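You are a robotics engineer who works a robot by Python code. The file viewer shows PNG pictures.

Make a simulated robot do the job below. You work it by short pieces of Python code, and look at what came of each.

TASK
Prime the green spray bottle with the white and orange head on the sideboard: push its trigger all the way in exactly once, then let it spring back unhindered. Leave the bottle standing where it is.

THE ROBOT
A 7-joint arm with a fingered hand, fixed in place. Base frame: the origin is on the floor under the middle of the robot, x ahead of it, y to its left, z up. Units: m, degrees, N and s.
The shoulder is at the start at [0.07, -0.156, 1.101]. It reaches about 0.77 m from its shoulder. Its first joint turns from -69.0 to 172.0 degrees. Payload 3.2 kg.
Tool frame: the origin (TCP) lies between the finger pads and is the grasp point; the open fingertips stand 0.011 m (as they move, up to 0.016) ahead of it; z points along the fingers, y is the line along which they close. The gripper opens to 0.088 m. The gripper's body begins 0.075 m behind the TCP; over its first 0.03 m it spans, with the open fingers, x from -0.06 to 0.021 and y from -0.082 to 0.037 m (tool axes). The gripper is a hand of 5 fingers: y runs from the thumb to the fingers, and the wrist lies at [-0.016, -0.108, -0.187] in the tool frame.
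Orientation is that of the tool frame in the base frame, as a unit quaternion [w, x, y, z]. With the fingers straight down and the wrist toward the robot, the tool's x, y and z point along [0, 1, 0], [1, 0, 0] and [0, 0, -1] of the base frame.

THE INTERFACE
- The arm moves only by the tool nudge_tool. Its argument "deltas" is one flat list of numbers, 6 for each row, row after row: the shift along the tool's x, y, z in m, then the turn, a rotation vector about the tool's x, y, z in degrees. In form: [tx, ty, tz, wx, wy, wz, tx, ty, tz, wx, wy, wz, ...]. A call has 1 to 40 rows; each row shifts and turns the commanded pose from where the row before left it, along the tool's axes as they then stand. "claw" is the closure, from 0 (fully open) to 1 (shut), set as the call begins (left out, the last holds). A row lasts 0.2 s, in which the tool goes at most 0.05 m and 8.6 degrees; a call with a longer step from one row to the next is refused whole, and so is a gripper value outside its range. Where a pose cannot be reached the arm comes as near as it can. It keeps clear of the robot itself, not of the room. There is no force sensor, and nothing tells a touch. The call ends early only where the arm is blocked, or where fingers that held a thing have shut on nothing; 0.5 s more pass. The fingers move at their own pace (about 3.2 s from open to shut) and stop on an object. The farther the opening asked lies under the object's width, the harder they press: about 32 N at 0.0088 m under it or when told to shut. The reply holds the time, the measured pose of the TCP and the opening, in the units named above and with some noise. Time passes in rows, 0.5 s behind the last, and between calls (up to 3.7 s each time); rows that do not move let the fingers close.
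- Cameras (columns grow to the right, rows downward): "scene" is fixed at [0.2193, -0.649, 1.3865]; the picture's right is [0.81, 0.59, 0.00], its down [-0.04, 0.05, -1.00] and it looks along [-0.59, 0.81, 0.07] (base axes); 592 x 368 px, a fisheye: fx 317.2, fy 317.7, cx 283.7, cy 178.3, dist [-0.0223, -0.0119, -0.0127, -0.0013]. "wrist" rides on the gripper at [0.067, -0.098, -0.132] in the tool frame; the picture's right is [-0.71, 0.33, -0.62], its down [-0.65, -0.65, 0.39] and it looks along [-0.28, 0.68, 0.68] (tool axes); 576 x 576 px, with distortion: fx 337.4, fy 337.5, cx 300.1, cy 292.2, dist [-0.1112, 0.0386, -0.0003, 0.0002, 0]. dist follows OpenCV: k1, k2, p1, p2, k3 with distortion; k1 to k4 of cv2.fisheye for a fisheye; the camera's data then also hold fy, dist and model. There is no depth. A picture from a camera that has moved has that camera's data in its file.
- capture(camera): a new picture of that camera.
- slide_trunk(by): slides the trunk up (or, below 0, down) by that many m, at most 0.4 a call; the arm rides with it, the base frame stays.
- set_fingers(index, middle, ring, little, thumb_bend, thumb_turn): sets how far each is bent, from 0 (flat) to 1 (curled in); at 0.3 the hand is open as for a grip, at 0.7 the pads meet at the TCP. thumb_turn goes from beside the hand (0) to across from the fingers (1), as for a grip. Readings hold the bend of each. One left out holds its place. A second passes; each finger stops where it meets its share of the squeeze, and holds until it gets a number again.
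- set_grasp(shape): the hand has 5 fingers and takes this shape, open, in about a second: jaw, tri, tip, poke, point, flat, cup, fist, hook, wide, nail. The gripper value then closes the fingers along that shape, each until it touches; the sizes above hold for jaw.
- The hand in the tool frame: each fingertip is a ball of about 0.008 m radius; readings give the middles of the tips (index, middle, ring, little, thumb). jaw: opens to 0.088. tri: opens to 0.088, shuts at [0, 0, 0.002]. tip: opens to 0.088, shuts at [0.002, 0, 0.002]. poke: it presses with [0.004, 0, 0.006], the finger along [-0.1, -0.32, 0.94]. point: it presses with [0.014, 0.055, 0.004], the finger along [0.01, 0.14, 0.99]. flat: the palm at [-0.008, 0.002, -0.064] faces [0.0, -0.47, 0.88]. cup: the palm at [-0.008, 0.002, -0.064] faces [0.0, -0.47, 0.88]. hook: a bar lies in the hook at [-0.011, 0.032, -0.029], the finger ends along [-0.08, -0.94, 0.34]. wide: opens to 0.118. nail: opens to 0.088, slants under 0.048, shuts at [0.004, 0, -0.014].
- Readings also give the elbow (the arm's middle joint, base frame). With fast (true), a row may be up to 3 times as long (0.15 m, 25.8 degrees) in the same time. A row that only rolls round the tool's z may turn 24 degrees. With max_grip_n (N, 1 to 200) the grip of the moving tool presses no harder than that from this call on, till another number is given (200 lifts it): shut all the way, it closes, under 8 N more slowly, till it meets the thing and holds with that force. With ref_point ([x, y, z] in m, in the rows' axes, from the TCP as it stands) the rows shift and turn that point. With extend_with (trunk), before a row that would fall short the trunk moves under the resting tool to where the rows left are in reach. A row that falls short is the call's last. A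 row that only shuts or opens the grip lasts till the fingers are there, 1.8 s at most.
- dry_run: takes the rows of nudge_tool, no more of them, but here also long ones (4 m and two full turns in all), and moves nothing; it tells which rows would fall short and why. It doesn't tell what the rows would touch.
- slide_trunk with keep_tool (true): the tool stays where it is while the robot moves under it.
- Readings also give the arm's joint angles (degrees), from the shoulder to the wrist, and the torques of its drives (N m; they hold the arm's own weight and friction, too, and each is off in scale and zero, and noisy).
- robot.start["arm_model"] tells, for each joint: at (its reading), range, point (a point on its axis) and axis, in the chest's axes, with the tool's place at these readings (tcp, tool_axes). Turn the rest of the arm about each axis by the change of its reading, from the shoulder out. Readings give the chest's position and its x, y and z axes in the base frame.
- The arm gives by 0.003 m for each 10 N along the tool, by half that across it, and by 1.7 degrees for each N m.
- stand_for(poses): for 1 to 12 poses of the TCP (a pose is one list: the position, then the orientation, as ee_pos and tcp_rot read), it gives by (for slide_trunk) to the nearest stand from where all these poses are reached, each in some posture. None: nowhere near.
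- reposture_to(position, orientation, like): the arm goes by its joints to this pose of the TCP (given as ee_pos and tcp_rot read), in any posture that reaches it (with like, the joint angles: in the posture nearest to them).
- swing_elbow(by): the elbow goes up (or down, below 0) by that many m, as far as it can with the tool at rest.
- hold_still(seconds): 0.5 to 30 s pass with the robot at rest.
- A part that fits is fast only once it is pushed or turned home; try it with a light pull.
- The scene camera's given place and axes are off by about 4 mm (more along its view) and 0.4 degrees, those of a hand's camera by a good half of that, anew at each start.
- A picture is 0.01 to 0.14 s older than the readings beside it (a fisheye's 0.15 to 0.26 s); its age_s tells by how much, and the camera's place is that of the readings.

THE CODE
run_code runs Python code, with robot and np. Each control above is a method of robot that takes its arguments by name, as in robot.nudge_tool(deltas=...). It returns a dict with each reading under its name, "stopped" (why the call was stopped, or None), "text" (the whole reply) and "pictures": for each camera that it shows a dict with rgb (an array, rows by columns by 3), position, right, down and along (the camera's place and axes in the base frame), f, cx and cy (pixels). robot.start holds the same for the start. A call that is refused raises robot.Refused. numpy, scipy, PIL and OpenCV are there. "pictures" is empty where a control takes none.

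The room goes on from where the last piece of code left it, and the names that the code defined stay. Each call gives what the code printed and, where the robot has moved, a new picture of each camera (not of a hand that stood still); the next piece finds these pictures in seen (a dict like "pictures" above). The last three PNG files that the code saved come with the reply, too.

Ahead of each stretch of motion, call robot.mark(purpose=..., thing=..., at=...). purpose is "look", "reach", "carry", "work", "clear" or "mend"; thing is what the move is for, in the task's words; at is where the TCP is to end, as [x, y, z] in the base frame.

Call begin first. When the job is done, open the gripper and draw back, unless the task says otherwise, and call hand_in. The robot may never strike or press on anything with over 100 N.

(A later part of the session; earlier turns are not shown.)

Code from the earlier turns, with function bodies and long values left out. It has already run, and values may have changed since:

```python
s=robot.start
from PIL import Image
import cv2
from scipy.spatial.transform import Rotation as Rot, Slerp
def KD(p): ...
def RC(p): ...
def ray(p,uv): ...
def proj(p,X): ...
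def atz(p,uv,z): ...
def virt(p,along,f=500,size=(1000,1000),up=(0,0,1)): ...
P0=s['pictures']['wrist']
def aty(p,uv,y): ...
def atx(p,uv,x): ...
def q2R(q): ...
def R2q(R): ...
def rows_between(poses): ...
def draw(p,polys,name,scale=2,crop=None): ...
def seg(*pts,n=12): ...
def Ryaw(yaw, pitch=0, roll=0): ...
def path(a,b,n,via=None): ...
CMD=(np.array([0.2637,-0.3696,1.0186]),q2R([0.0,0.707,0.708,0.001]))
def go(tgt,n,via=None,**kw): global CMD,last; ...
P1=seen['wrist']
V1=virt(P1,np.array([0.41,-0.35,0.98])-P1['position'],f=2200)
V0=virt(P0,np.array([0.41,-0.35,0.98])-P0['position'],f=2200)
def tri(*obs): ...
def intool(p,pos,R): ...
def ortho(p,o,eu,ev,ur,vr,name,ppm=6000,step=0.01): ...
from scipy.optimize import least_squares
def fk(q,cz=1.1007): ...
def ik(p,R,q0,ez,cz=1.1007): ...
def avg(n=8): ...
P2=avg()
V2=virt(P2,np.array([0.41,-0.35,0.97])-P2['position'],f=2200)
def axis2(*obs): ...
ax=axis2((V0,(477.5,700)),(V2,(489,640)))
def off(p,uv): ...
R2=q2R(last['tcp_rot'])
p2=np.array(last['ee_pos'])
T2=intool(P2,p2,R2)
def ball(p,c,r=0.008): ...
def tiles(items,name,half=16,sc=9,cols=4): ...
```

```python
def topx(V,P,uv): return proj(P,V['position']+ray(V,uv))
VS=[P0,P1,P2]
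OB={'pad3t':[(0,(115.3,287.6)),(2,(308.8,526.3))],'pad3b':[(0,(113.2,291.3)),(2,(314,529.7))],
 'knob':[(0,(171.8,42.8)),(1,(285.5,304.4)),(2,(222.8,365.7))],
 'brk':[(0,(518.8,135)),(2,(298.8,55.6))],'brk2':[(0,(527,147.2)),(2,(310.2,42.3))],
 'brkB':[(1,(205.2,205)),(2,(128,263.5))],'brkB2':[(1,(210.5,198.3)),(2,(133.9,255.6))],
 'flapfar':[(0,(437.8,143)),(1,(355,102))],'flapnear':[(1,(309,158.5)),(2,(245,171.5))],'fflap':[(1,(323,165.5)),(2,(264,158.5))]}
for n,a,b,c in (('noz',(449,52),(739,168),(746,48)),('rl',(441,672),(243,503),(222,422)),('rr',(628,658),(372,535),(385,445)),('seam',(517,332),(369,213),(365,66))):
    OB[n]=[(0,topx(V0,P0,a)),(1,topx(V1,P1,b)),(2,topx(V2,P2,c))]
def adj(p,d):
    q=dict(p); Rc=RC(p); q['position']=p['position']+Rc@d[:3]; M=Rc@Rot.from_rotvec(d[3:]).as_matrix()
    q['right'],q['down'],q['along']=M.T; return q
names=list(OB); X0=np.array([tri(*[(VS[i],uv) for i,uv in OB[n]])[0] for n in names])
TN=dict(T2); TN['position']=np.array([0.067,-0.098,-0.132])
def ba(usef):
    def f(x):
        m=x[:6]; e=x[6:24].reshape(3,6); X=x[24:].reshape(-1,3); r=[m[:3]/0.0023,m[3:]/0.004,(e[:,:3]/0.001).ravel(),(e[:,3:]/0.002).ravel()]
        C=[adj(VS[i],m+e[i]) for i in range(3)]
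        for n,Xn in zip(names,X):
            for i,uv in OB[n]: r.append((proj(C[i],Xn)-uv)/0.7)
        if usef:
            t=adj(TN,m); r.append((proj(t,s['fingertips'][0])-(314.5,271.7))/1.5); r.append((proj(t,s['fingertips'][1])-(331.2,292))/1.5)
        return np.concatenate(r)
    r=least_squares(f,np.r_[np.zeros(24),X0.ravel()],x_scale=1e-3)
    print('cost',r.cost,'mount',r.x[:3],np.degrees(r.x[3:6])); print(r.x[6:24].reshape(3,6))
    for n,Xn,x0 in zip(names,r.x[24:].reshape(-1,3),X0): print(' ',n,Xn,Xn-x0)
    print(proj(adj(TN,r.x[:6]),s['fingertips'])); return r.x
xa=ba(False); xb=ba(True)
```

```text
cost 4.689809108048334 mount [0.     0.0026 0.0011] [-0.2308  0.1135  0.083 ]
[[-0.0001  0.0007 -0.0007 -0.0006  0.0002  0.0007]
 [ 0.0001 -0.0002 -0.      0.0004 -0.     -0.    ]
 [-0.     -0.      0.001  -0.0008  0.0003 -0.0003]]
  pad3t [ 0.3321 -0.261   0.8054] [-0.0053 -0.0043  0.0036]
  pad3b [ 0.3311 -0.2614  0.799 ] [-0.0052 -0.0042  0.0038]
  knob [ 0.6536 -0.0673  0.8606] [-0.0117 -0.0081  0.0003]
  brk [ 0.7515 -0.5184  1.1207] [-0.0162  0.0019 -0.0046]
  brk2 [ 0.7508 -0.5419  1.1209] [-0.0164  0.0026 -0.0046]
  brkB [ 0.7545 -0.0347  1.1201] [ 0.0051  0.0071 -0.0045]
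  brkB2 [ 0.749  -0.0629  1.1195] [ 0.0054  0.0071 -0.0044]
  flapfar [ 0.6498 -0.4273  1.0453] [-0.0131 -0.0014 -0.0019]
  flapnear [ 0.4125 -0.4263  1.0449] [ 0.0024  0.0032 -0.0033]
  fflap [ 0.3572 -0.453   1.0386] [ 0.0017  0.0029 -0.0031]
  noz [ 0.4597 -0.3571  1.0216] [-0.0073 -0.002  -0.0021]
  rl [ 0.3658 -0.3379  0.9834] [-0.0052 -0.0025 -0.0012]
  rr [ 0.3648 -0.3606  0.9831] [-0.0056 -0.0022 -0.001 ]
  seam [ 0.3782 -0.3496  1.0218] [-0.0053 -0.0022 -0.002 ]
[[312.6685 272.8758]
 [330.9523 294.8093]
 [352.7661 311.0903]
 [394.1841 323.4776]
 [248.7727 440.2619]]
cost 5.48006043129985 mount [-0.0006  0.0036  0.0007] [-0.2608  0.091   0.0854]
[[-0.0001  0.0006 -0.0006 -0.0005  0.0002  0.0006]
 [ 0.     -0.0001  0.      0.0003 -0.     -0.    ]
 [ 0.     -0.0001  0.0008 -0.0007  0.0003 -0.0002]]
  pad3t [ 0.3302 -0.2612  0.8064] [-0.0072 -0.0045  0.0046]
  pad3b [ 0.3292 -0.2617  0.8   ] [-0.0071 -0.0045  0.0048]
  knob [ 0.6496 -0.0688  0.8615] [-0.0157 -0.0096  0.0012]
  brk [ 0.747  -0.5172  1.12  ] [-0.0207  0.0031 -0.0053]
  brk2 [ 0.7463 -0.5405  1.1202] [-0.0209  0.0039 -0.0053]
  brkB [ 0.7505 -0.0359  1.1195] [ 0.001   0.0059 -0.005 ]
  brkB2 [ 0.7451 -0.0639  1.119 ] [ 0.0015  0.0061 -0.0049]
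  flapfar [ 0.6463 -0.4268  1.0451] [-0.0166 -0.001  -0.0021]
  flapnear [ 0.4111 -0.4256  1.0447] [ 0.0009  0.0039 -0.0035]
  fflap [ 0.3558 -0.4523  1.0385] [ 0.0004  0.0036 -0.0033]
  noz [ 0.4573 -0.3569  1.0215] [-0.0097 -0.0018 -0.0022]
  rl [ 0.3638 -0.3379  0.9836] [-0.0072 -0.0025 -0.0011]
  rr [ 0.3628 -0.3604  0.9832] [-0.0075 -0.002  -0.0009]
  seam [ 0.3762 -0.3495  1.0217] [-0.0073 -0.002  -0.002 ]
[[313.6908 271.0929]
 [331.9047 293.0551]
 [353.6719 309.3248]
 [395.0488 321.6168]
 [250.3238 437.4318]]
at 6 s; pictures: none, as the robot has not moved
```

```python
xm=0.25*xa+0.75*xb; MOUNT=xm[:6]; E=xm[6:24].reshape(3,6)
C0,C1,C2=[adj(VS[i],MOUNT+E[i]) for i in range(3)]; TC=adj(TN,MOUNT)
def recal(V,P,C):
    M=RC(C)@RC(P).T; q=dict(V); q['position']=C['position']
    for k in('right','down','along'): q[k]=M@V[k]
    return q
W0,W1,W2=recal(V0,P0,C0),recal(V1,P1,C1),recal(V2,P2,C2)
ax=axis2((W0,(477.5,700)),(W2,(489,640))); print('axis',ax)
print('neck',off(W2,(384,640)),off(W2,(594,640)),off(W1,(394,690)),off(W0,(385,700)))
print('collar',off(W2,(360,555)),off(W2,(620,555)),off(W2,(622,405)),off(W1,(372,600)))
for n,Xn in zip(names,xm[24:].reshape(-1,3)): print(' ',n,Xn)
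print('seam front',atz(W0,(421,79),1.024),'noz mid',atz(W0,(400,55),1.0215),'frontR',tri((W0,(495,78)),(W1,(708,172)),(W2,(722,45))))
yc=ax[1]
for dy in (0.005,0.007):
    y=yc-dy; print(y,'front',[aty(W2,u,y) for u in((683,245),(698,400),(688,535))],[aty(W1,u,y) for u in((675,335),(690,490))])
    y=yc+dy; print(y,'rear',[aty(W2,u,y) for u in((588,310),(600,385))],[aty(W1,u,y) for u in((592,403),(604,480))])
print('rear face left edge',[aty(W2,u,yc+0.0113) for u in((220,415),(238,270),(258,140),(290,90))])
print('head underside',[aty(W2,u,yc-0.012) for u in((400,467),(440,435),(500,345),(610,298),(683,240),(724,198))])
print('box',atz(C0,(281,346),0.8),atz(C0,(411,453),0.8),atx(C2,(432,218),0.408))
print('base',[atz(C0,u,0.8) for u in ((190,308),(195,321),(207,326),(222,324))],[atz(C2,u,0.8) for u in ((380,461),(398,453),(405,430),(402,405))])
ortho(TC,(0.017,0,0),(0,1,0),(0,0,1),(-0.10,0.08),(-0.14,0.02),'a.png')
ortho(TC,(0.009,0,0),(0,1,0),(0,0,1),(-0.10,0.08),(-0.14,0.02),'b.png')
# flange: distance of silhouette rays from joint-7 axis
a0=np.array([-0.016,-0.0747,-0.1429]); ad=np.array([0,0.6,0.8])
for uv in ((574,318),(547,352),(526,410),(521,480),(535,560),(574,298),(490,251)):
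    d=ray(TC,uv); print(uv,[ (round(t,3),np.round(TC['position']+d*t,3)) for t in (0.045,0.055)])
```

```text
axis [ 0.4017 -0.3496]
neck (-0.0132, 0.9504) (0.0132, 0.9503) (-0.0135, 0.9498) (-0.0131, 0.948)
collar (-0.016, 0.9615) (0.0163, 0.9614) (0.0164, 0.9803) (-0.0165, 0.9636)
  pad3t [ 0.3307 -0.2612  0.8062]
  pad3b [ 0.3297 -0.2616  0.7998]
  knob [ 0.6506 -0.0684  0.8613]
  brk [ 0.7481 -0.5175  1.1201]
  brk2 [ 0.7475 -0.5409  1.1203]
  brkB [ 0.7515 -0.0356  1.1197]
  brkB2 [ 0.746  -0.0637  1.1191]
  flapfar [ 0.6472 -0.4269  1.0452]
  flapnear [ 0.4114 -0.4257  1.0448]
  fflap [ 0.3562 -0.4525  1.0385]
  noz [ 0.4579 -0.3569  1.0215]
  rl [ 0.3643 -0.3379  0.9835]
  rr [ 0.3633 -0.3604  0.9832]
  seam [ 0.3767 -0.3495  1.0217]
seam front [ 0.4429 -0.3501  1.024 ] noz mid [ 0.4574 -0.3496  1.0215] frontR (array([ 0.4433, -0.3604,  1.0226]), [0.0004, 0.0005, 0.0001])
-0.3545903111650697 front [array([ 0.4445, -0.3546,  0.9959]), array([ 0.45  , -0.3546,  0.9736]), array([ 0.4475, -0.3546,  0.9546])] [array([ 0.4439, -0.3546,  0.9967]), array([ 0.4493, -0.3546,  0.9709])]
-0.3445903111650697 rear [array([ 0.436 , -0.3446,  0.9873]), array([ 0.4395, -0.3446,  0.9764])] [array([ 0.436 , -0.3446,  0.9861]), array([ 0.4396, -0.3446,  0.973 ])]
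-0.35659031116506973 front [array([ 0.4404, -0.3566,  0.9964]), array([ 0.4459, -0.3566,  0.9744]), array([ 0.4435, -0.3566,  0.9557])] [array([ 0.4407, -0.3566,  0.9973]), array([ 0.446 , -0.3566,  0.9719])]
-0.3425903111650697 rear [array([ 0.4396, -0.3426,  0.9868]), array([ 0.4432, -0.3426,  0.9757])] [array([ 0.439 , -0.3426,  0.9853]), array([ 0.4426, -0.3426,  0.9721])]
rear face left edge [array([ 0.3635, -0.3383,  0.9842]), array([ 0.3675, -0.3383,  0.9998]), array([ 0.3717, -0.3383,  1.0138]), array([ 0.3779, -0.3383,  1.0189])]
head underside [array([ 0.3643, -0.3616,  0.9807]), array([ 0.3722, -0.3616,  0.9828]), array([ 0.3848, -0.3616,  0.991 ]), array([ 0.4107, -0.3616,  0.9932]), array([ 0.4304, -0.3616,  0.9983]), array([ 0.4424, -0.3616,  1.0028])]
box [ 0.4127 -0.4582  0.8   ] [ 0.4105 -0.7488  0.8   ] [ 0.408  -0.4979  0.9329]
base [array([ 0.3716, -0.334 ,  0.8   ]), array([ 0.3625, -0.3475,  0.8   ]), array([ 0.3672, -0.3622,  0.8   ]), array([ 0.3821, -0.3757,  0.8   ])] [array([ 0.3648, -0.3406,  0.8   ]), array([ 0.3637, -0.3598,  0.8   ]), array([ 0.382 , -0.3712,  0.8   ]), array([ 0.4101, -0.374 ,  0.8   ])]
(574, 318) [(0.045, array([ 0.033, -0.069, -0.124])), (0.055, array([ 0.026, -0.062, -0.123]))]
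(547, 352) [(0.045, array([ 0.031, -0.071, -0.121])), (0.055, array([ 0.024, -0.065, -0.118]))]
(526, 410) [(0.045, array([ 0.029, -0.076, -0.117])), (0.055, array([ 0.021, -0.071, -0.114]))]
(521, 480) [(0.045, array([ 0.026, -0.083, -0.114])), (0.055, array([ 0.018, -0.079, -0.111]))]
(535, 560) [(0.045, array([ 0.024, -0.089, -0.114])), (0.055, array([ 0.015, -0.087, -0.11 ]))]
(574, 298) [(0.045, array([ 0.034, -0.067, -0.125])), (0.055, array([ 0.027, -0.06 , -0.124]))]
(490, 251) [(0.045, array([ 0.041, -0.063, -0.12 ])), (0.055, array([ 0.036, -0.055, -0.117]))]
at 6 s; pictures: a.png, b.png
```

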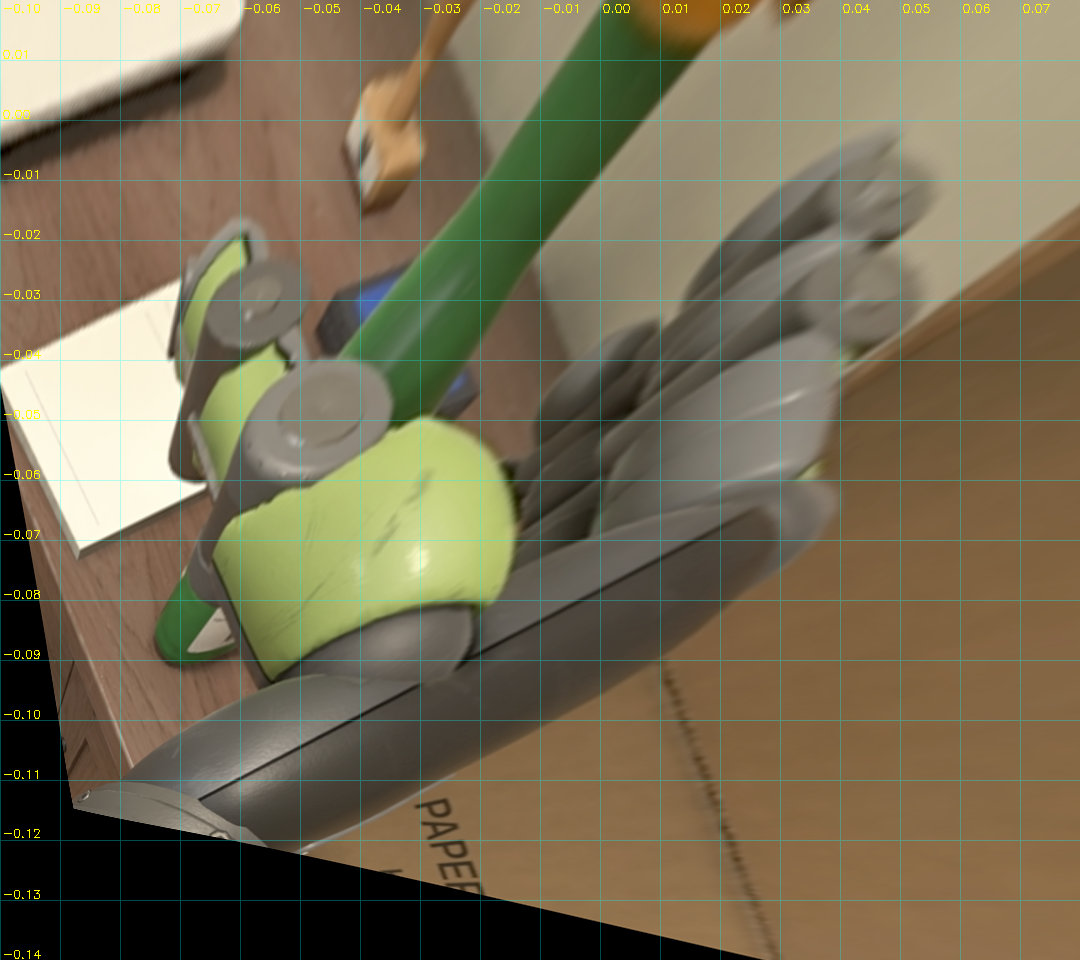

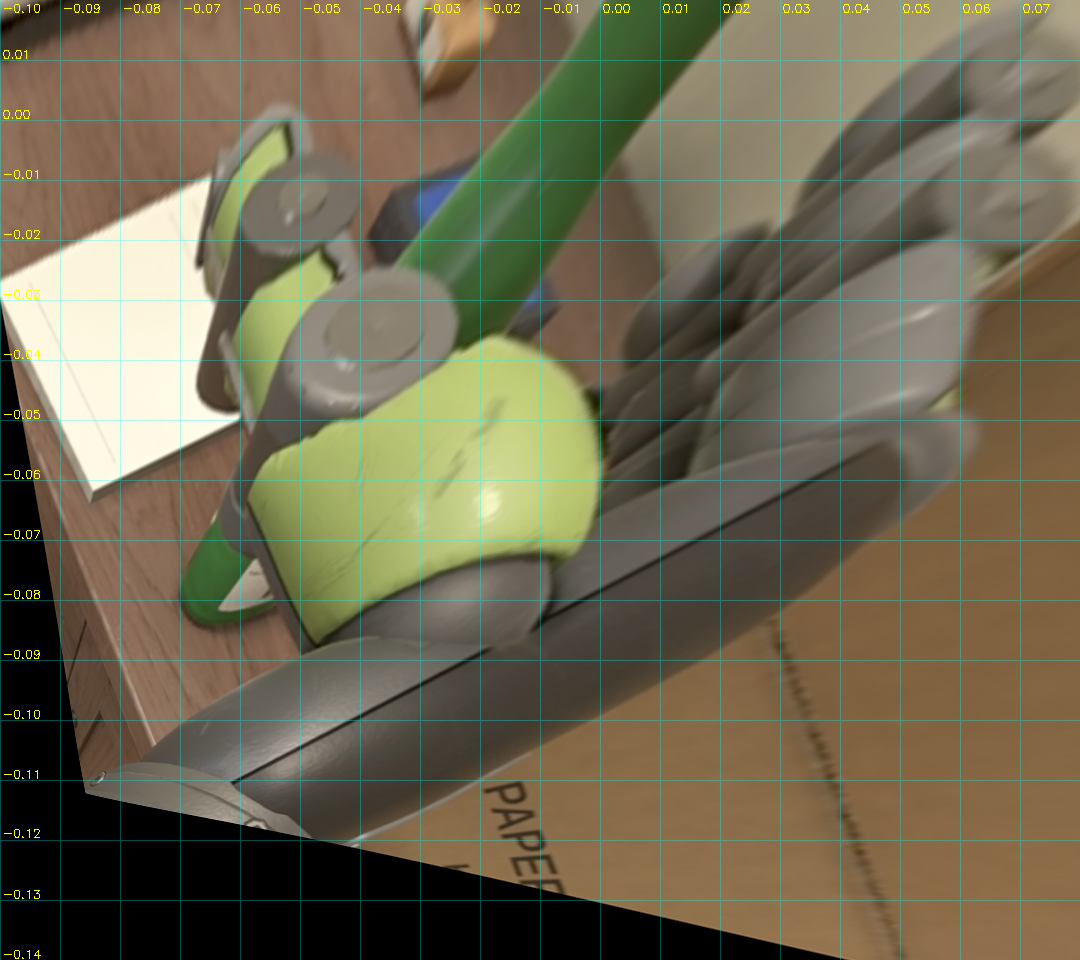

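```python
from scipy.spatial import cKDTree
yc=-0.3496; xc=0.4017
def prism(prof,hw,n=0.002):
    P=[]; prof=np.array(prof+[prof[0]])
    E_=np.vstack([np.linspace(a,b,int(np.linalg.norm(a-b)/n)+2) for a,b in zip(prof[:-1],prof[1:])])
    c=E_.mean(0)
    for y in np.linspace(-hw,hw,int(2*hw/n)+2): P.append(np.c_[E_[:,0],np.full(len(E_),yc+y),E_[:,1]])
    for k in (0.85,0.7,0.5,0.25):
        F=c+(E_-c)*k
        for y in(-hw,hw): P.append(np.c_[F[:,0],np.full(len(F),yc+y),F[:,1]])
    return np.vstack(P)
HEADP=[(0.363,0.981),(0.372,0.9825),(0.385,0.991),(0.411,0.993),(0.443,1.003),(0.458,1.007),(0.458,1.022),(0.378,1.021),(0.371,1.014)]
TRIGP=[(0.443,0.997),(0.449,0.974),(0.4465,0.955),(0.440,0.955),(0.440,0.975),(0.433,0.997)]
head=prism(HEADP,0.012); trig=prism(TRIGP,0.006)
t=np.linspace(0,2*np.pi,60)
def ring(z,rx,ry): return np.c_[xc+rx*np.cos(t),yc+ry*np.sin(t),np.full(len(t),z)]
body=np.vstack([ring(z,0.0163,0.0163) for z in np.arange(0.9615,0.9805,0.002)]+[ring(z,np.interp(z,[0.88,0.91,0.937],[0.04,0.028,0.0133]),np.interp(z,[0.88,0.91,0.937],[0.026,0.021,0.0133])) for z in np.arange(0.86,0.993,0.002)])
def quad(a,b,c,d,n=40):
    a,b,c,d=map(np.array,(a,b,c,d)); return np.vstack([np.linspace(a+(d-a)*k,b+(c-b)*k,n) for k in np.linspace(0,1,n)])
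box=np.vstack([quad((0.41,-0.455,0.933),(0.52,-0.455,0.933),(0.52,-0.426,1.045),(0.41,-0.426,1.045)),quad((0.41,-0.454,0.933),(0.41,-0.6,0.933),(0.356,-0.6,1.039),(0.356,-0.4525,1.039)),quad((0.41,-0.455,0.933),(0.52,-0.455,0.933),(0.52,-0.455,0.85),(0.41,-0.455,0.85)),quad((0.41,-0.455,0.933),(0.41,-0.6,0.933),(0.41,-0.6,0.85),(0.41,-0.455,0.85))])
TR={k:cKDTree(v) for k,v in dict(head=head,trig=trig,body=body,box=box).items()}
def chain(*p,n=5): return seg(*p,n=n)
fing=np.vstack([chain((x,0.027,-0.062+dz,0.011),(x,0.049,-0.025+dz,0.009),(x,0.053,-0.008+dz,0.0085),(x,0.051,-0.001+dz,0.008)) for x,dz in((0.0096,0),(-0.01,0.004),(-0.0275,0),(-0.045,-0.015))])
thumb=chain((0,-0.028,-0.062,0.015),(0,-0.04,-0.04,0.0115),(0,-0.051,-0.015,0.0098),(0,-0.0523,0.0023,0.008))
thumb=np.vstack([thumb,[[0,-0.018,-0.055,0.014]]])
palm=np.vstack([chain((x,0.029,-0.063,0.0145),(x,-0.047,-0.106,0.0145),n=14) for x in np.linspace(-0.046,0.009,8)]+[[[-0.016,-0.075,-0.135,0.043],[-0.016,-0.108,-0.187,0.055]]])
def clr(p,R):
    o={}
    for hn,H in(('fing',fing),('thumb',thumb),('palm',palm)):
        X=R.apply(H[:,:3])+p
        for k,tr in TR.items(): o[hn+'-'+k]=float((tr.query(X)[0]-H[:,3]).min())
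    return o
def show(o): return {k:round(v*1000,1) for k,v in o.items() if v<0.02}
for yaw in(-12,-15,-18):
    Rg=Ryaw(yaw); pg=np.array([xc,yc,0.967])-Rg.apply([0,-0.021,-0.010+(yaw+15)*0.0008]); print(yaw,pg,show(clr(pg,Rg)))
def bez(c,u): c=np.array(c); return (1-u)**3*c[0]+3*u*(1-u)**2*c[1]+3*u*u*(1-u)*c[2]+u**3*c[3]
Rg=Ryaw(-16); pg=np.array([xc,yc,0.9665])-Rg.apply([0,-0.021,-0.0108]); print(pg)
c0=np.r_[CMD[0],-22]; c3=np.r_[pg,-16]
def mk(x): return [c0,np.r_[x[0],x[1],0.9635,x[2]*1000],np.r_[x[3],x[4],0.9645,x[5]*1000],c3]
def cost(x):
    J=0
    for u in np.linspace(0.1,0.95,18):
        v=bez(mk(x),u); o=clr(v[:3],Ryaw(v[3]))
        J+=sum(max(0,(0.006 if k.startswith('thumb') else 0.016)-d)**2 for k,d in o.items())
    c=np.array(mk(x))*[1,1,1,0.002]
    return J*1e4+2*np.sum(np.diff(c,axis=0)**2)*10
from scipy.optimize import minimize
res=minimize(cost,[0.35,-0.375,-0.028,0.41,-0.355,-0.032],method='Powell',options=dict(maxfev=500,xtol=1e-3,direc=np.eye(6)*0.005)); CP=mk(res.x); print(np.array(CP))
for u in np.linspace(0,1,15):
    v=bez(CP,u); print(v,show(clr(v[:3],Ryaw(v[3]))))
```

```text
-12 [ 0.4238 -0.3465  0.967 ] {'fing-trig': 16.8, 'fing-box': 16.6, 'thumb-head': 5.1, 'thumb-body': 4.0, 'palm-box': 4.7}
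-15 [ 0.4246 -0.3454  0.967 ] {'fing-trig': 17.0, 'fing-box': 17.3, 'thumb-head': 4.9, 'thumb-body': 3.0, 'palm-box': 7.4}
-18 [ 0.4255 -0.3443  0.967 ] {'fing-trig': 17.4, 'fing-box': 18.1, 'thumb-head': 4.7, 'thumb-body': 1.9, 'palm-box': 10.2}
[ 0.4249 -0.345   0.9665]
[[  0.315   -0.408    0.963  -22.    ]
 [  0.3605  -0.375    0.9635 -51.0761]
 [  0.4166  -0.342    0.9645 -66.7243]
 [  0.4249  -0.345    0.9665 -16.    ]]
[  0.315  -0.408   0.963 -22.   ] {}
[  0.3249  -0.4009   0.9631 -28.0058] {'fing-box': 19.3}
[  0.335   -0.394    0.9632 -33.4847] {'fing-box': 17.0}
[  0.3451  -0.3871   0.9634 -38.3211] {'fing-box': 16.0}
[  0.3552  -0.3806   0.9636 -42.3991] {'fing-box': 16.1}
[  0.3652  -0.3743   0.9637 -45.6029] {'fing-box': 18.5}
[  0.3748  -0.3684   0.964  -47.8169] {}
[  0.3839  -0.363    0.9642 -48.9252] {'thumb-head': 17.2}
[  0.3925  -0.3582   0.9644 -48.812 ] {'thumb-head': 14.1}
[  0.4004  -0.3539   0.9647 -47.3617] {'thumb-head': 10.0}
[  0.4074  -0.3504   0.965  -44.4584] {'thumb-head': 6.9}
[  0.4136  -0.3477   0.9653 -39.9863] {'fing-trig': 15.9, 'thumb-head': 4.8, 'thumb-body': 15.0, 'palm-box': 17.8}
[  0.4186  -0.3458   0.9657 -33.8297] {'fing-trig': 14.6, 'fing-box': 19.9, 'thumb-head': 3.0, 'thumb-body': 9.8, 'palm-box': 14.5}
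[  0.4224  -0.3449   0.9661 -25.8729] {'fing-trig': 14.7, 'fing-box': 18.0, 'thumb-head': 4.3, 'thumb-body': 5.3, 'palm-box': 13.7}
[  0.4249  -0.345    0.9665 -16.    ] {'fing-trig': 17.1, 'fing-box': 17.5, 'thumb-head': 5.4, 'thumb-body': 2.7, 'palm-box': 8.6}
at 6 s; pictures: none, as the robot has not moved
```

```python
Rg=Ryaw(-19); pg=np.array([xc,yc,0.9665])-Rg.apply([0,-0.018,-0.014]); print(pg)
CP=[c0,np.r_[0.348,-0.370,0.963,-32],np.r_[0.414,-0.350,0.964,-47],np.r_[pg,-19]]
for u in np.linspace(0,1,15):
    v=bez(CP,u); print(round(u,2),v,show(clr(v[:3],Ryaw(v[3]))))
ps=[(bez(CP,u)[:3],Ryaw(bez(CP,u)[3])) for u in np.linspace(0,1,15)]
print(robot.dry_run(deltas=rows_between(ps))['text'])
```

```text
[ 0.4233 -0.3422  0.9665]
0.0 [  0.315  -0.408   0.963 -22.   ] {}
0.07 [  0.3225  -0.4001   0.963  -24.2019] {}
0.14 [  0.3309  -0.3928   0.9631 -26.4519] {'fing-box': 19.5}
0.21 [  0.3399  -0.386    0.9631 -28.645 ] {'fing-box': 18.6}
0.29 [  0.3493  -0.3797   0.9633 -30.6764] {'fing-box': 19.1}
0.36 [  0.3589  -0.3739   0.9634 -32.441 ] {'fing-box': 19.7}
0.43 [  0.3685  -0.3686   0.9636 -33.8338] {'palm-box': 18.5}
0.5 [  0.378   -0.3638   0.9638 -34.75  ] {'palm-box': 15.5}
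0.57 [  0.3872  -0.3594   0.9641 -35.0845] {'thumb-head': 18.2, 'palm-box': 14.4}
0.64 [  0.3957  -0.3555   0.9644 -34.7325] {'fing-trig': 18.5, 'thumb-head': 13.3, 'palm-box': 15.5}
0.71 [  0.4035  -0.352    0.9647 -33.5889] {'fing-trig': 14.2, 'fing-box': 19.9, 'thumb-head': 9.5, 'palm-box': 14.3}
0.79 [  0.4104  -0.349    0.9651 -31.5488] {'fing-trig': 11.6, 'fing-box': 17.8, 'thumb-head': 6.2, 'thumb-body': 17.6, 'palm-box': 12.4}
0.86 [  0.4161  -0.3463   0.9655 -28.5073] {'fing-trig': 11.6, 'fing-box': 18.0, 'thumb-head': 4.0, 'thumb-body': 11.8, 'palm-box': 13.3}
0.93 [  0.4205  -0.3441   0.966  -24.3593] {'fing-trig': 12.4, 'fing-box': 18.7, 'thumb-head': 4.2, 'thumb-body': 7.1, 'palm-box': 14.2}
1.0 [  0.4233  -0.3422   0.9665 -19.    ] {'fing-trig': 14.7, 'thumb-head': 4.7, 'thumb-body': 3.7, 'palm-box': 13.2}
every row is in reach
fingertips at the last pose, as now bent (base frame): [[0.47, -0.358, 0.976], [0.473, -0.355, 0.957], [0.471, -0.359, 0.939], [0.461, -0.375, 0.922], [0.374, -0.322, 0.967]]
at 6 s; pictures: scene, wrist
```

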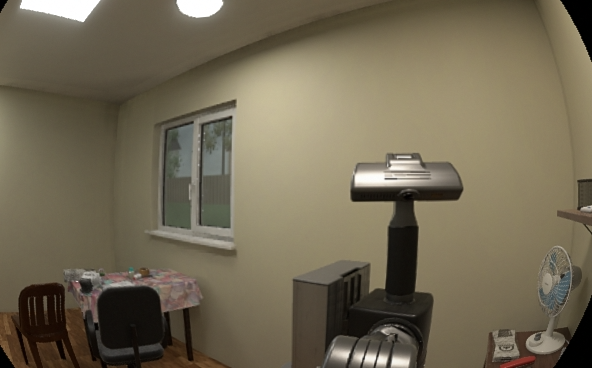

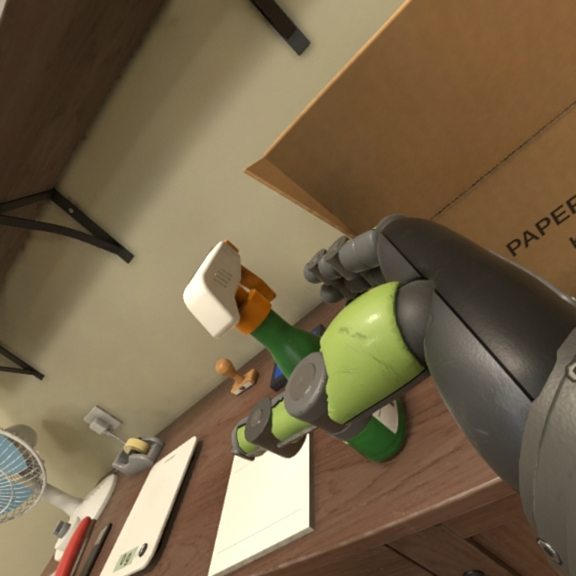

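```python
CMD=(CMD[0]+[0,0.0015,0.0012],CMD[1])
def follow(ps,**kw):
    global CMD,last
    last=robot.nudge_tool(deltas=rows_between([CMD]+ps),**kw); CMD=ps[-1]; print(last['text']); print('cmd',CMD[0],np.array(R2q(CMD[1])))
ps=[(bez(CP,u)[:3],Ryaw(bez(CP,u)[3])) for u in (0.07,0.16,0.26,0.36,0.46,0.54,0.6)]
robot.mark(purpose="reach",thing="green spray bottle's trigger",at=[float(a) for a in pg])
follow(ps)
```

```text
time_s: 8.0
ee_pos: [0.3909, -0.3587, 0.9629]
tcp_rot: [-0.328, 0.627, 0.326, 0.627]
opening: 0.0877
shape: jaw
bend: [0.3, 0.3, 0.3, 0.3, 0.3, 0.98]
fingertips: [[0.0096, 0.0504, -0.0009], [-0.0101, 0.0518, 0.003], [-0.0275, 0.051, -0.0005], [-0.0444, 0.0464, -0.0197], [0.0003, -0.0523, 0.0023]]
joint angles: [151.8, 45.1, -54.9, 113.3, -83.9, 90.0, 105.3]
joint torques: [5.77, -8.09, 0.24, -2.0, 0.42, 1.1, -0.14]
elbow: [0.1628, -0.3501, 1.2333]
joints allow a turn about the tool's z of: [50.0, -90.0]
trunk travel left (down, up): [-0.727, 0.113]
chest position: [0.0003, -0.0012, 1.1007]
chest axes: [[1.0, 0.0, -0.0003], [0.0, 1.0, 0.0019], [0.0003, -0.0019, 1.0]]
cmd [ 0.3907 -0.3578  0.9642] [-0.3263  0.6273  0.3263  0.6273]
at 8 s; pictures: scene, wrist
```

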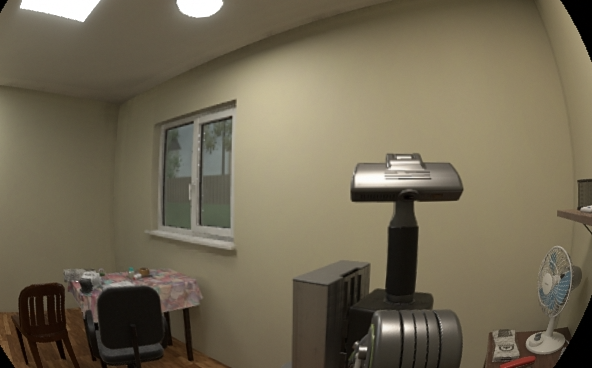

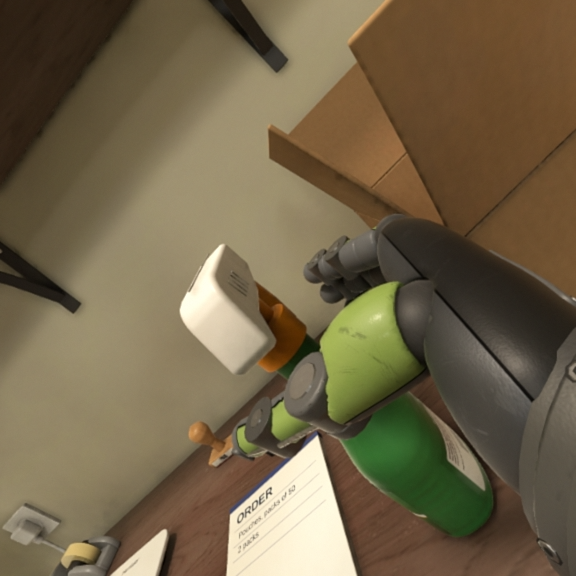

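```python
P3=avg(); C3=adj(P3,MOUNT); r3=last
def model(trigp=None):
    pl=[]
    for dy in(-0.0115,0.0115): pl.append((seg(*[(x,yc+dy,z) for x,z in HEADP+HEADP[:1]]),(255,0,0)))
    tp=TRIGP if trigp is None else trigp
    pl.append((seg(*[(x,yc-0.0055,z) for x,z in tp+tp[:1]]),(0,0,255)))
    pl+= [(ring(0.9615,0.0163,0.0163),(0,255,255)),(ring(0.9803,0.0163,0.0163),(0,255,255))]
    pl.append((seg((0.411,-0.4257,1.0448),(0.41,-0.455,0.933),(0.356,-0.4525,1.0385)),(255,0,255)))
    return pl
V3=virt(C3,np.array([0.40,-0.35,0.975])-C3['position'],f=1300)
draw(V3,model(),'a.png',1); draw(C3,model(),'b.png',2)
print(tri((C1,(309,158.5)),(C2,(245,171.5)),(C3,(269,124))),tri((C1,(323,165.5)),(C2,(264,158.5)),(C3,(349,41))))
```

```text
cam sd [0. 0. 0.] [0. 0. 0.]
(array([ 0.4088, -0.4265,  1.0454]), [0.0004, 0.0009, 0.0012]) (array([ 0.3499, -0.4544,  1.0391]), [0.0006, 0.0011, 0.001])
at 8 s; pictures: a.png, b.png
```

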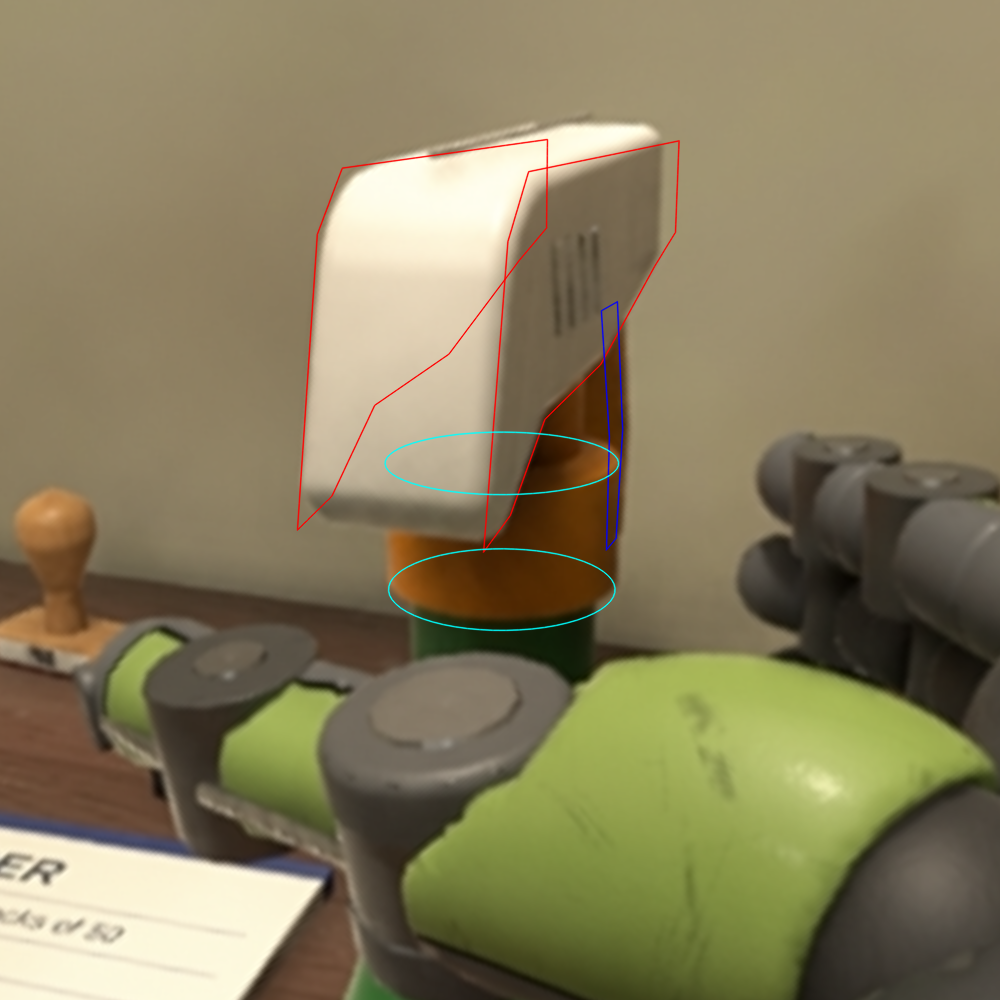

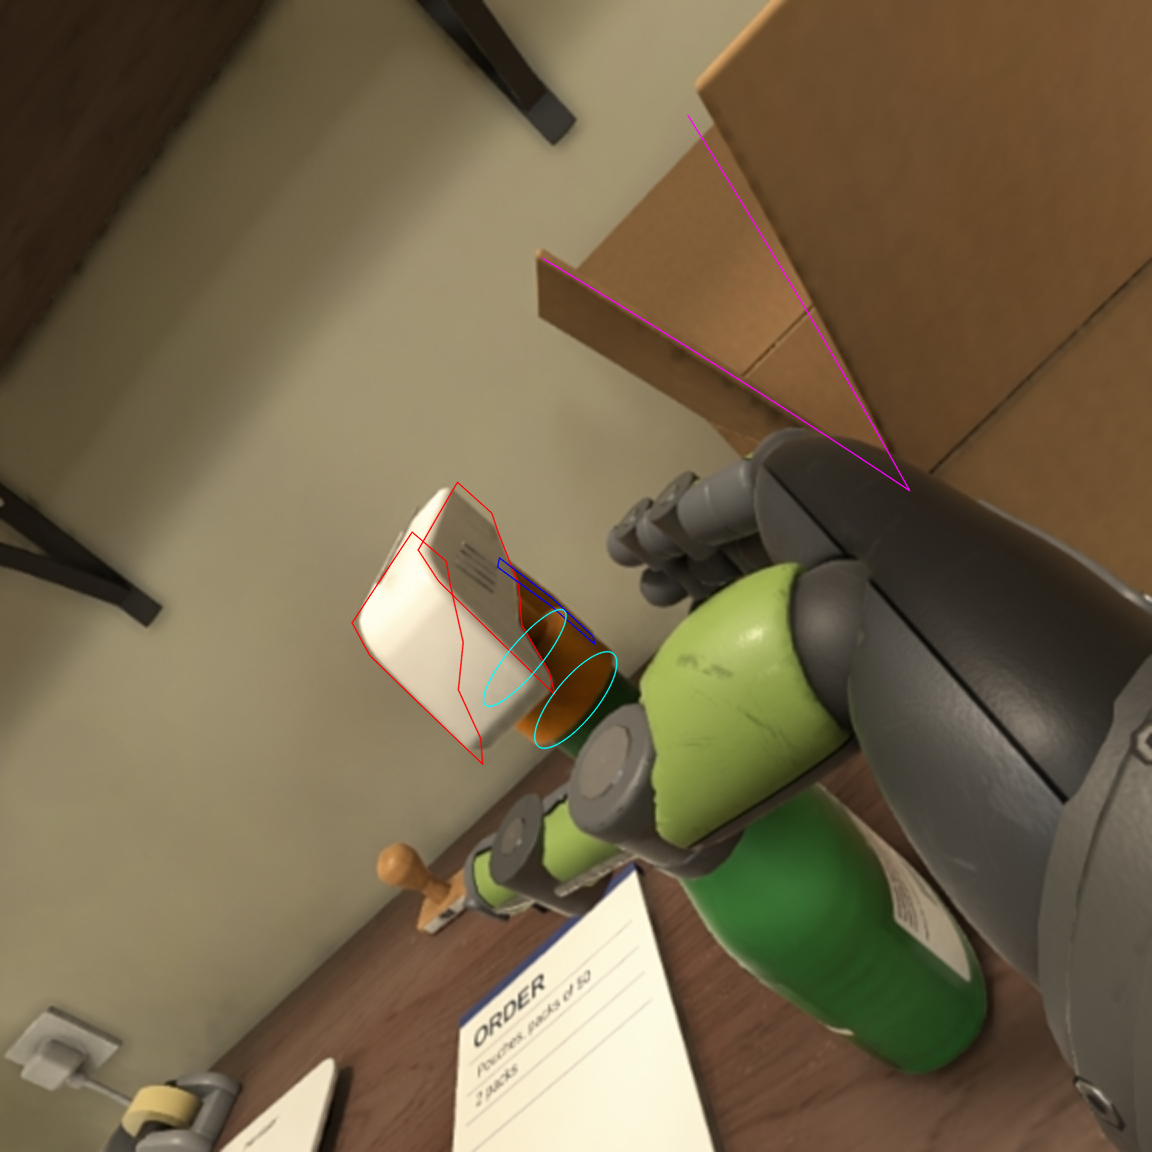

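```python
us=(0.66,0.74,0.82,0.89,0.95,1.0)
ps=[(bez(CP,u)[:3]+np.array([0,0,0.002])*(u-0.6)/0.4,Ryaw(bez(CP,u)[3])) for u in us]
robot.mark(purpose="reach",thing="green spray bottle's trigger",at=[float(a) for a in ps[-1][0]])
follow(ps)
P4=avg(); C4=adj(P4,MOUNT); r4=last
V4=virt(C4,np.array([0.42,-0.35,0.975])-C4['position'],f=1300)
draw(V4,model(),'a.png',1)
ortho(C4,(0,yc-0.006,0),(1,0,0),(0,0,1),(0.34,0.50),(0.91,1.04),'b.png')
```

```text
time_s: 9.7
ee_pos: [0.4236, -0.3438, 0.9676]
tcp_rot: [-0.411, 0.575, 0.411, 0.575]
opening: 0.0877
shape: jaw
bend: [0.3, 0.3, 0.3, 0.3, 0.3, 0.98]
fingertips: [[0.0096, 0.0504, -0.0009], [-0.0101, 0.0518, 0.003], [-0.0275, 0.051, -0.0005], [-0.0444, 0.0464, -0.0197], [0.0003, -0.0523, 0.0023]]
joint angles: [143.9, 47.2, -43.4, 97.7, -94.8, 90.5, 115.5]
joint torques: [6.86, -6.94, 0.77, -2.65, 0.67, 1.06, -0.16]
elbow: [0.1789, -0.3511, 1.2139]
joints allow a turn about the tool's z of: [50.0, -70.0]
trunk travel left (down, up): [-0.727, 0.113]
chest position: [0.0003, -0.0013, 1.1007]
chest axes: [[1.0, 0.0, -0.0003], [0.0, 1.0, 0.002], [0.0003, -0.002, 1.0]]
cmd [ 0.4233 -0.3422  0.9685] [-0.4106  0.5757  0.4106  0.5757]
cam sd [0. 0. 0.] [0. 0. 0.]
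at 10 s; pictures: scene, wrist, a.png, b.png
```

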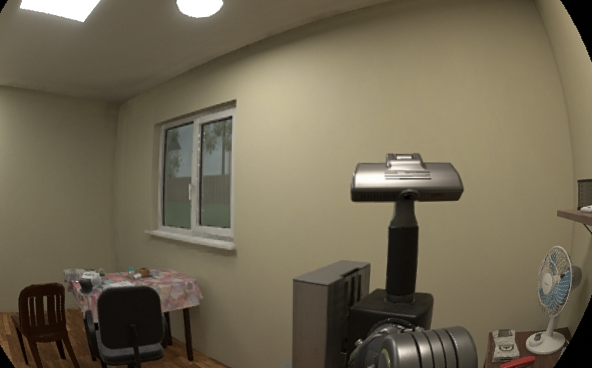

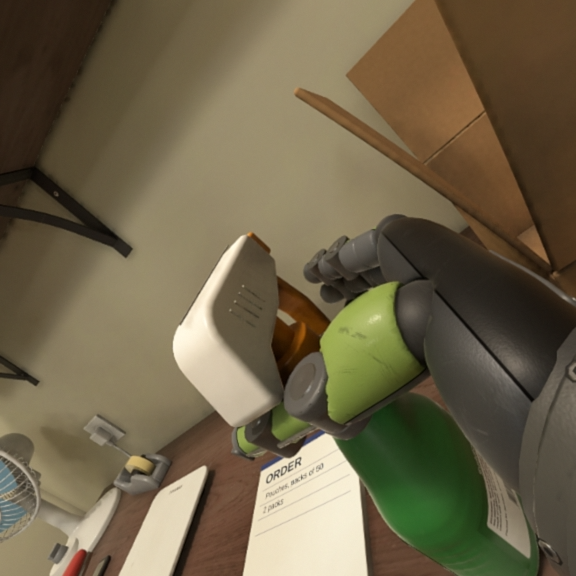

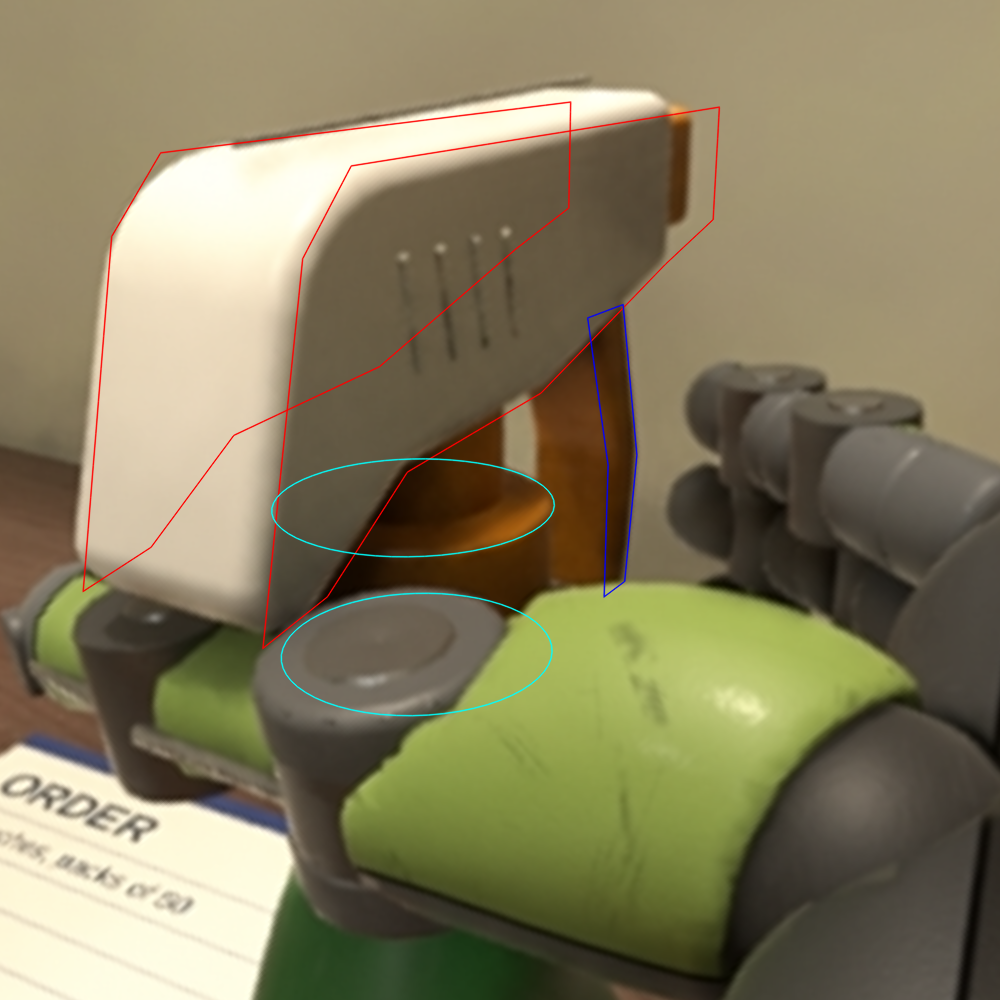

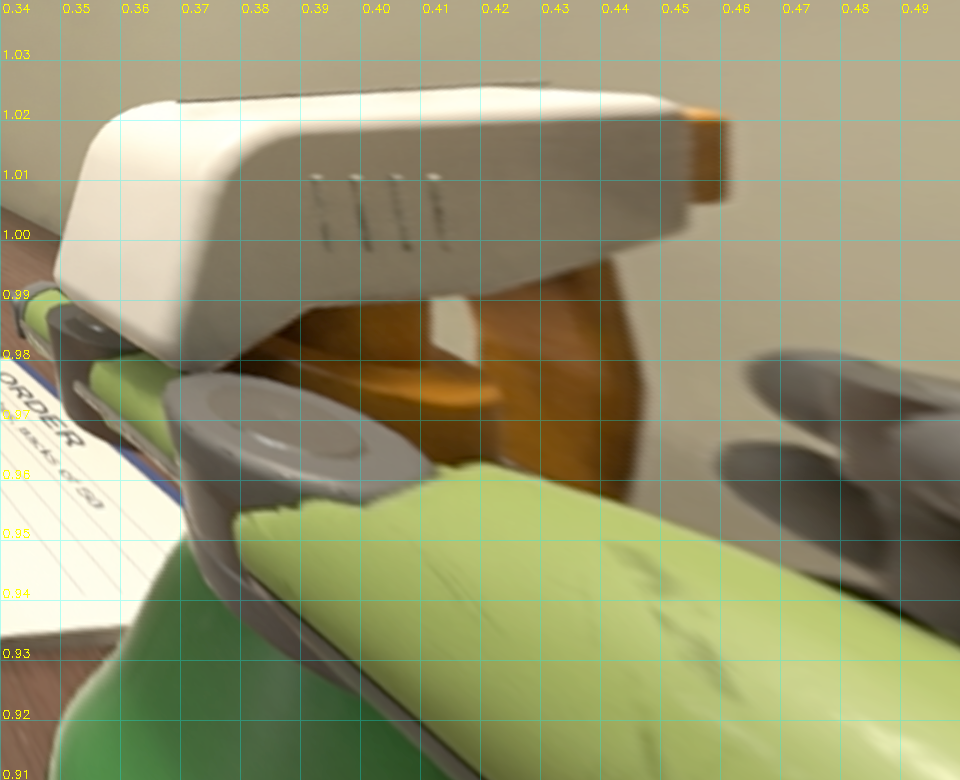

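```python
robot.mark(purpose="work",thing="green spray bottle's trigger",at=[float(a) for a in CMD[0]])
r5=robot.set_fingers(index=0.74,middle=0.80,thumb_bend=0.40); print(r5['text'])
def look(tag=None):
    P=avg(); C=adj(P,MOUNT); V=virt(C,np.array([0.42,-0.35,0.975])-C4['position'],f=1300)
    V['rgb']=(255*(V['rgb']/255.)**0.75).astype(np.uint8)
    draw(V,model(),'a.png',1); return P,C,V
P5,C5,V5=look()
```

```text
time_s: 11.1
ee_pos: [0.4241, -0.3443, 0.9675]
tcp_rot: [-0.411, 0.576, 0.41, 0.576]
opening: 0.0452
shape: fingers
bend: [0.67, 0.72, 0.3, 0.3, 0.38, 0.97]
fingertips: [[0.0101, 0.0143, 0.0015], [-0.0092, 0.0072, -0.0021], [-0.0275, 0.051, -0.0005], [-0.0444, 0.0464, -0.0197], [0.0012, -0.0463, 0.0028]]
joint angles: [143.9, 47.2, -43.4, 97.7, -94.7, 90.5, 115.6]
joint torques: [6.43, -7.05, 1.03, -2.83, 0.58, 1.18, -0.19]
elbow: [0.1789, -0.3511, 1.2139]
trunk travel left (down, up): [-0.727, 0.113]
chest position: [0.0005, -0.0013, 1.1007]
chest axes: [[1.0, 0.0, -0.0005], [0.0, 1.0, 0.002], [0.0005, -0.002, 1.0]]
cam sd [0. 0. 0.] [0. 0. 0.]
at 11 s; pictures: scene, wrist, a.png
```

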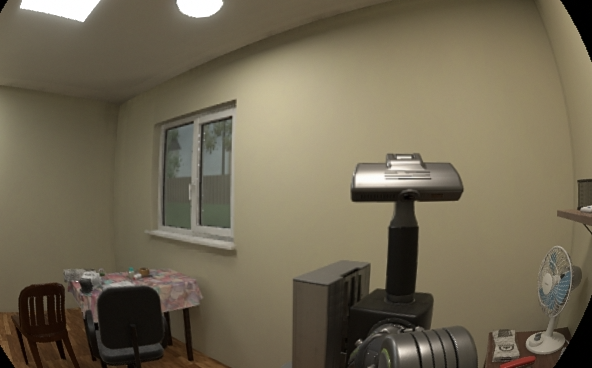

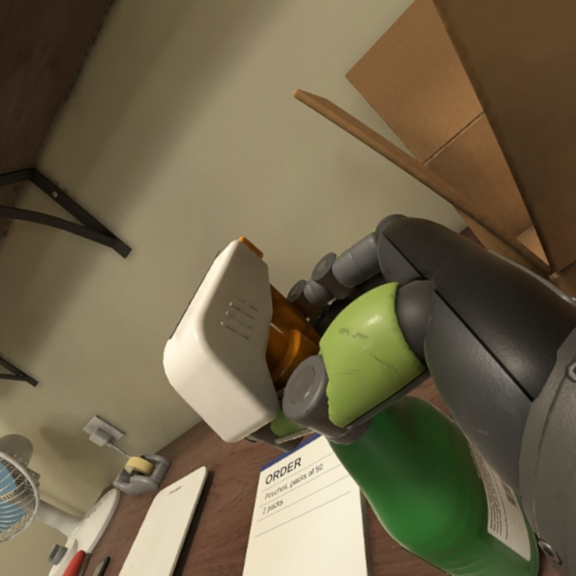

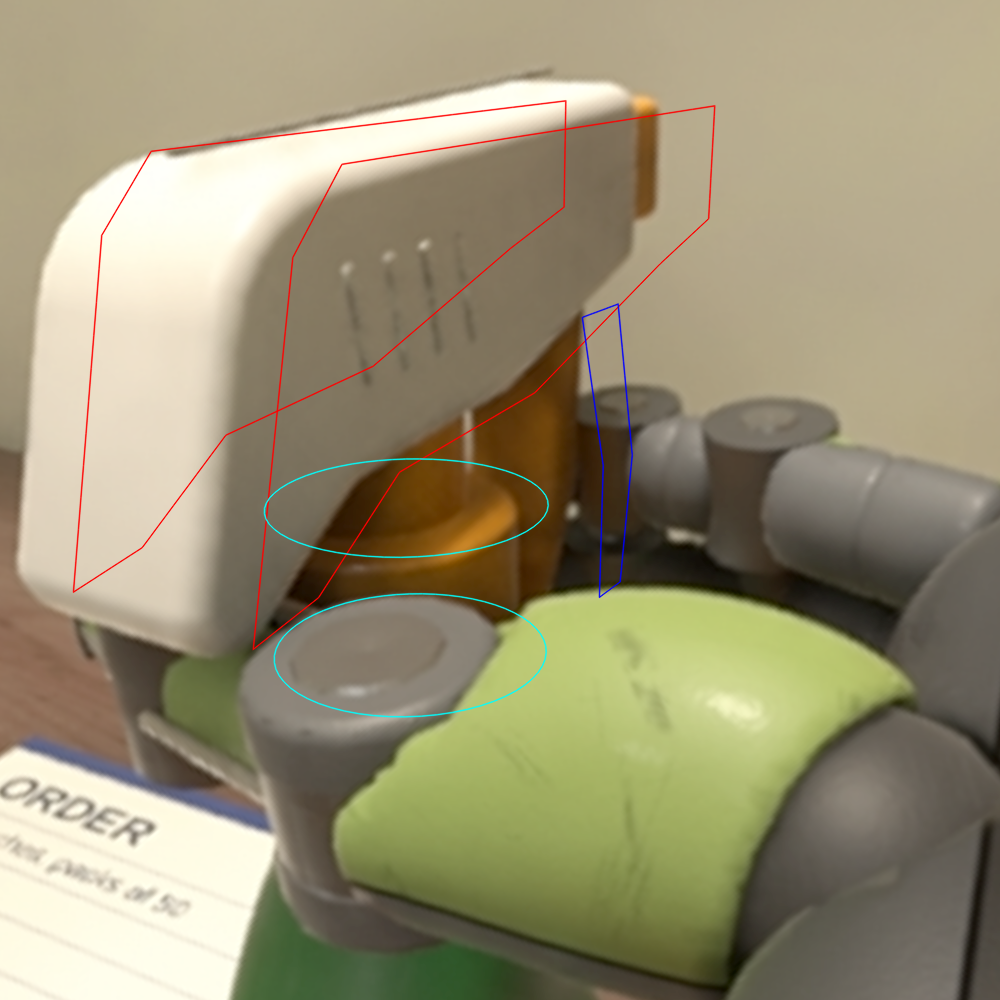

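```python
F4={'seamR':((234,145),yc),'seamF':((589,79),yc),'nozT':((689,112),yc-0.0073),'nozB':((685,219),yc-0.0073),'v1':((403,257),yc-0.0118),'v2':((440,248),yc-0.0118),'v3':((476,239),yc-0.0118),'rl':((77,552),yc+0.0112),'rr':((268,632),yc-0.0105)}
X4={k:aty(V4,uv,y) for k,(uv,y) in F4.items()}
for k,v in X4.items(): print(k,v)
tiles([('lab',P4,(489,526)),('lab',P5,(489,527)),('lab2',P4,(530,562)),('lab2',P5,(530,562))],'b.png')
def headpose(V,obs,C=None,lab=None):
    o=np.array([xc,yc,0.97])
    def f(x):
        R=Rot.from_rotvec(x[3:]); r=[(proj(V,R.apply(X4[k]-o)+o+x[:3])-uv)/2.5 for k,uv in obs.items()]
        if lab is not None: r.append((proj(C,R.apply(XL-o)+o+x[:3])-lab)/0.6)
        return np.concatenate(r)
    r=least_squares(f,np.zeros(6),x_scale=1e-3); print('shift',r.x[:3],'rot',np.degrees(r.x[3:]),'cost',r.cost)
    R=Rot.from_rotvec(r.x[3:]); return o+r.x[:3]-R.apply(o),R
XL=aty(C4,(489,526),yc-0.022); print(XL)
t5,R5=headpose(V5,{'seamR':(169,154),'seamF':(552,71),'nozT':(656,102),'nozB':(654,212),'v1':(347,268),'v2':(388,256),'v3':(424,245),'rl':(19,578),'rr':(222,655)},C5,(489,527))
B5=intool(C5,t5,R5)
a=ortho(C4,(0,yc-0.0068,0),(1,0,0),(0,0,1),(0.39,0.47),(0.94,1.03),None,7000); b=ortho(B5,(0,yc-0.0068,0),(1,0,0),(0,0,1),(0.39,0.47),(0.94,1.03),None,7000)
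Image.fromarray(np.hstack([a,b])).save('a.png'); O4,O5=a,b
def tipsB(r,t_,R_): return R_.inv().apply(q2R(r['tcp_rot']).apply(r['fingertips'])+r['ee_pos']-t_)
print(tipsB(r5,t5,R5))
```

```text
seamR [ 0.3759 -0.3496  1.0223]
seamF [ 0.4422 -0.3496  1.0258]
nozT [ 0.4577 -0.3569  1.0212]
nozB [ 0.4581 -0.3569  1.0067]
v1 [ 0.3849 -0.3614  1.0122]
v2 [ 0.3909 -0.3614  1.0122]
v3 [ 0.3973 -0.3614  1.0122]
rl [ 0.3626 -0.3384  0.9853]
rr [ 0.3649 -0.3601  0.9815]
[ 0.3663 -0.3716  0.863 ]
shift [-0.0032  0.0015 -0.0002] rot [-0.8068 -1.7137  0.024 ] cost 9.541229467617182
[[ 0.4415 -0.3491  0.9766]
 [ 0.433  -0.3499  0.9575]
 [ 0.4744 -0.3624  0.9378]
 [ 0.4632 -0.3788  0.921 ]
 [ 0.3844 -0.328   0.9698]]
at 11 s; pictures: b.png, a.png
```

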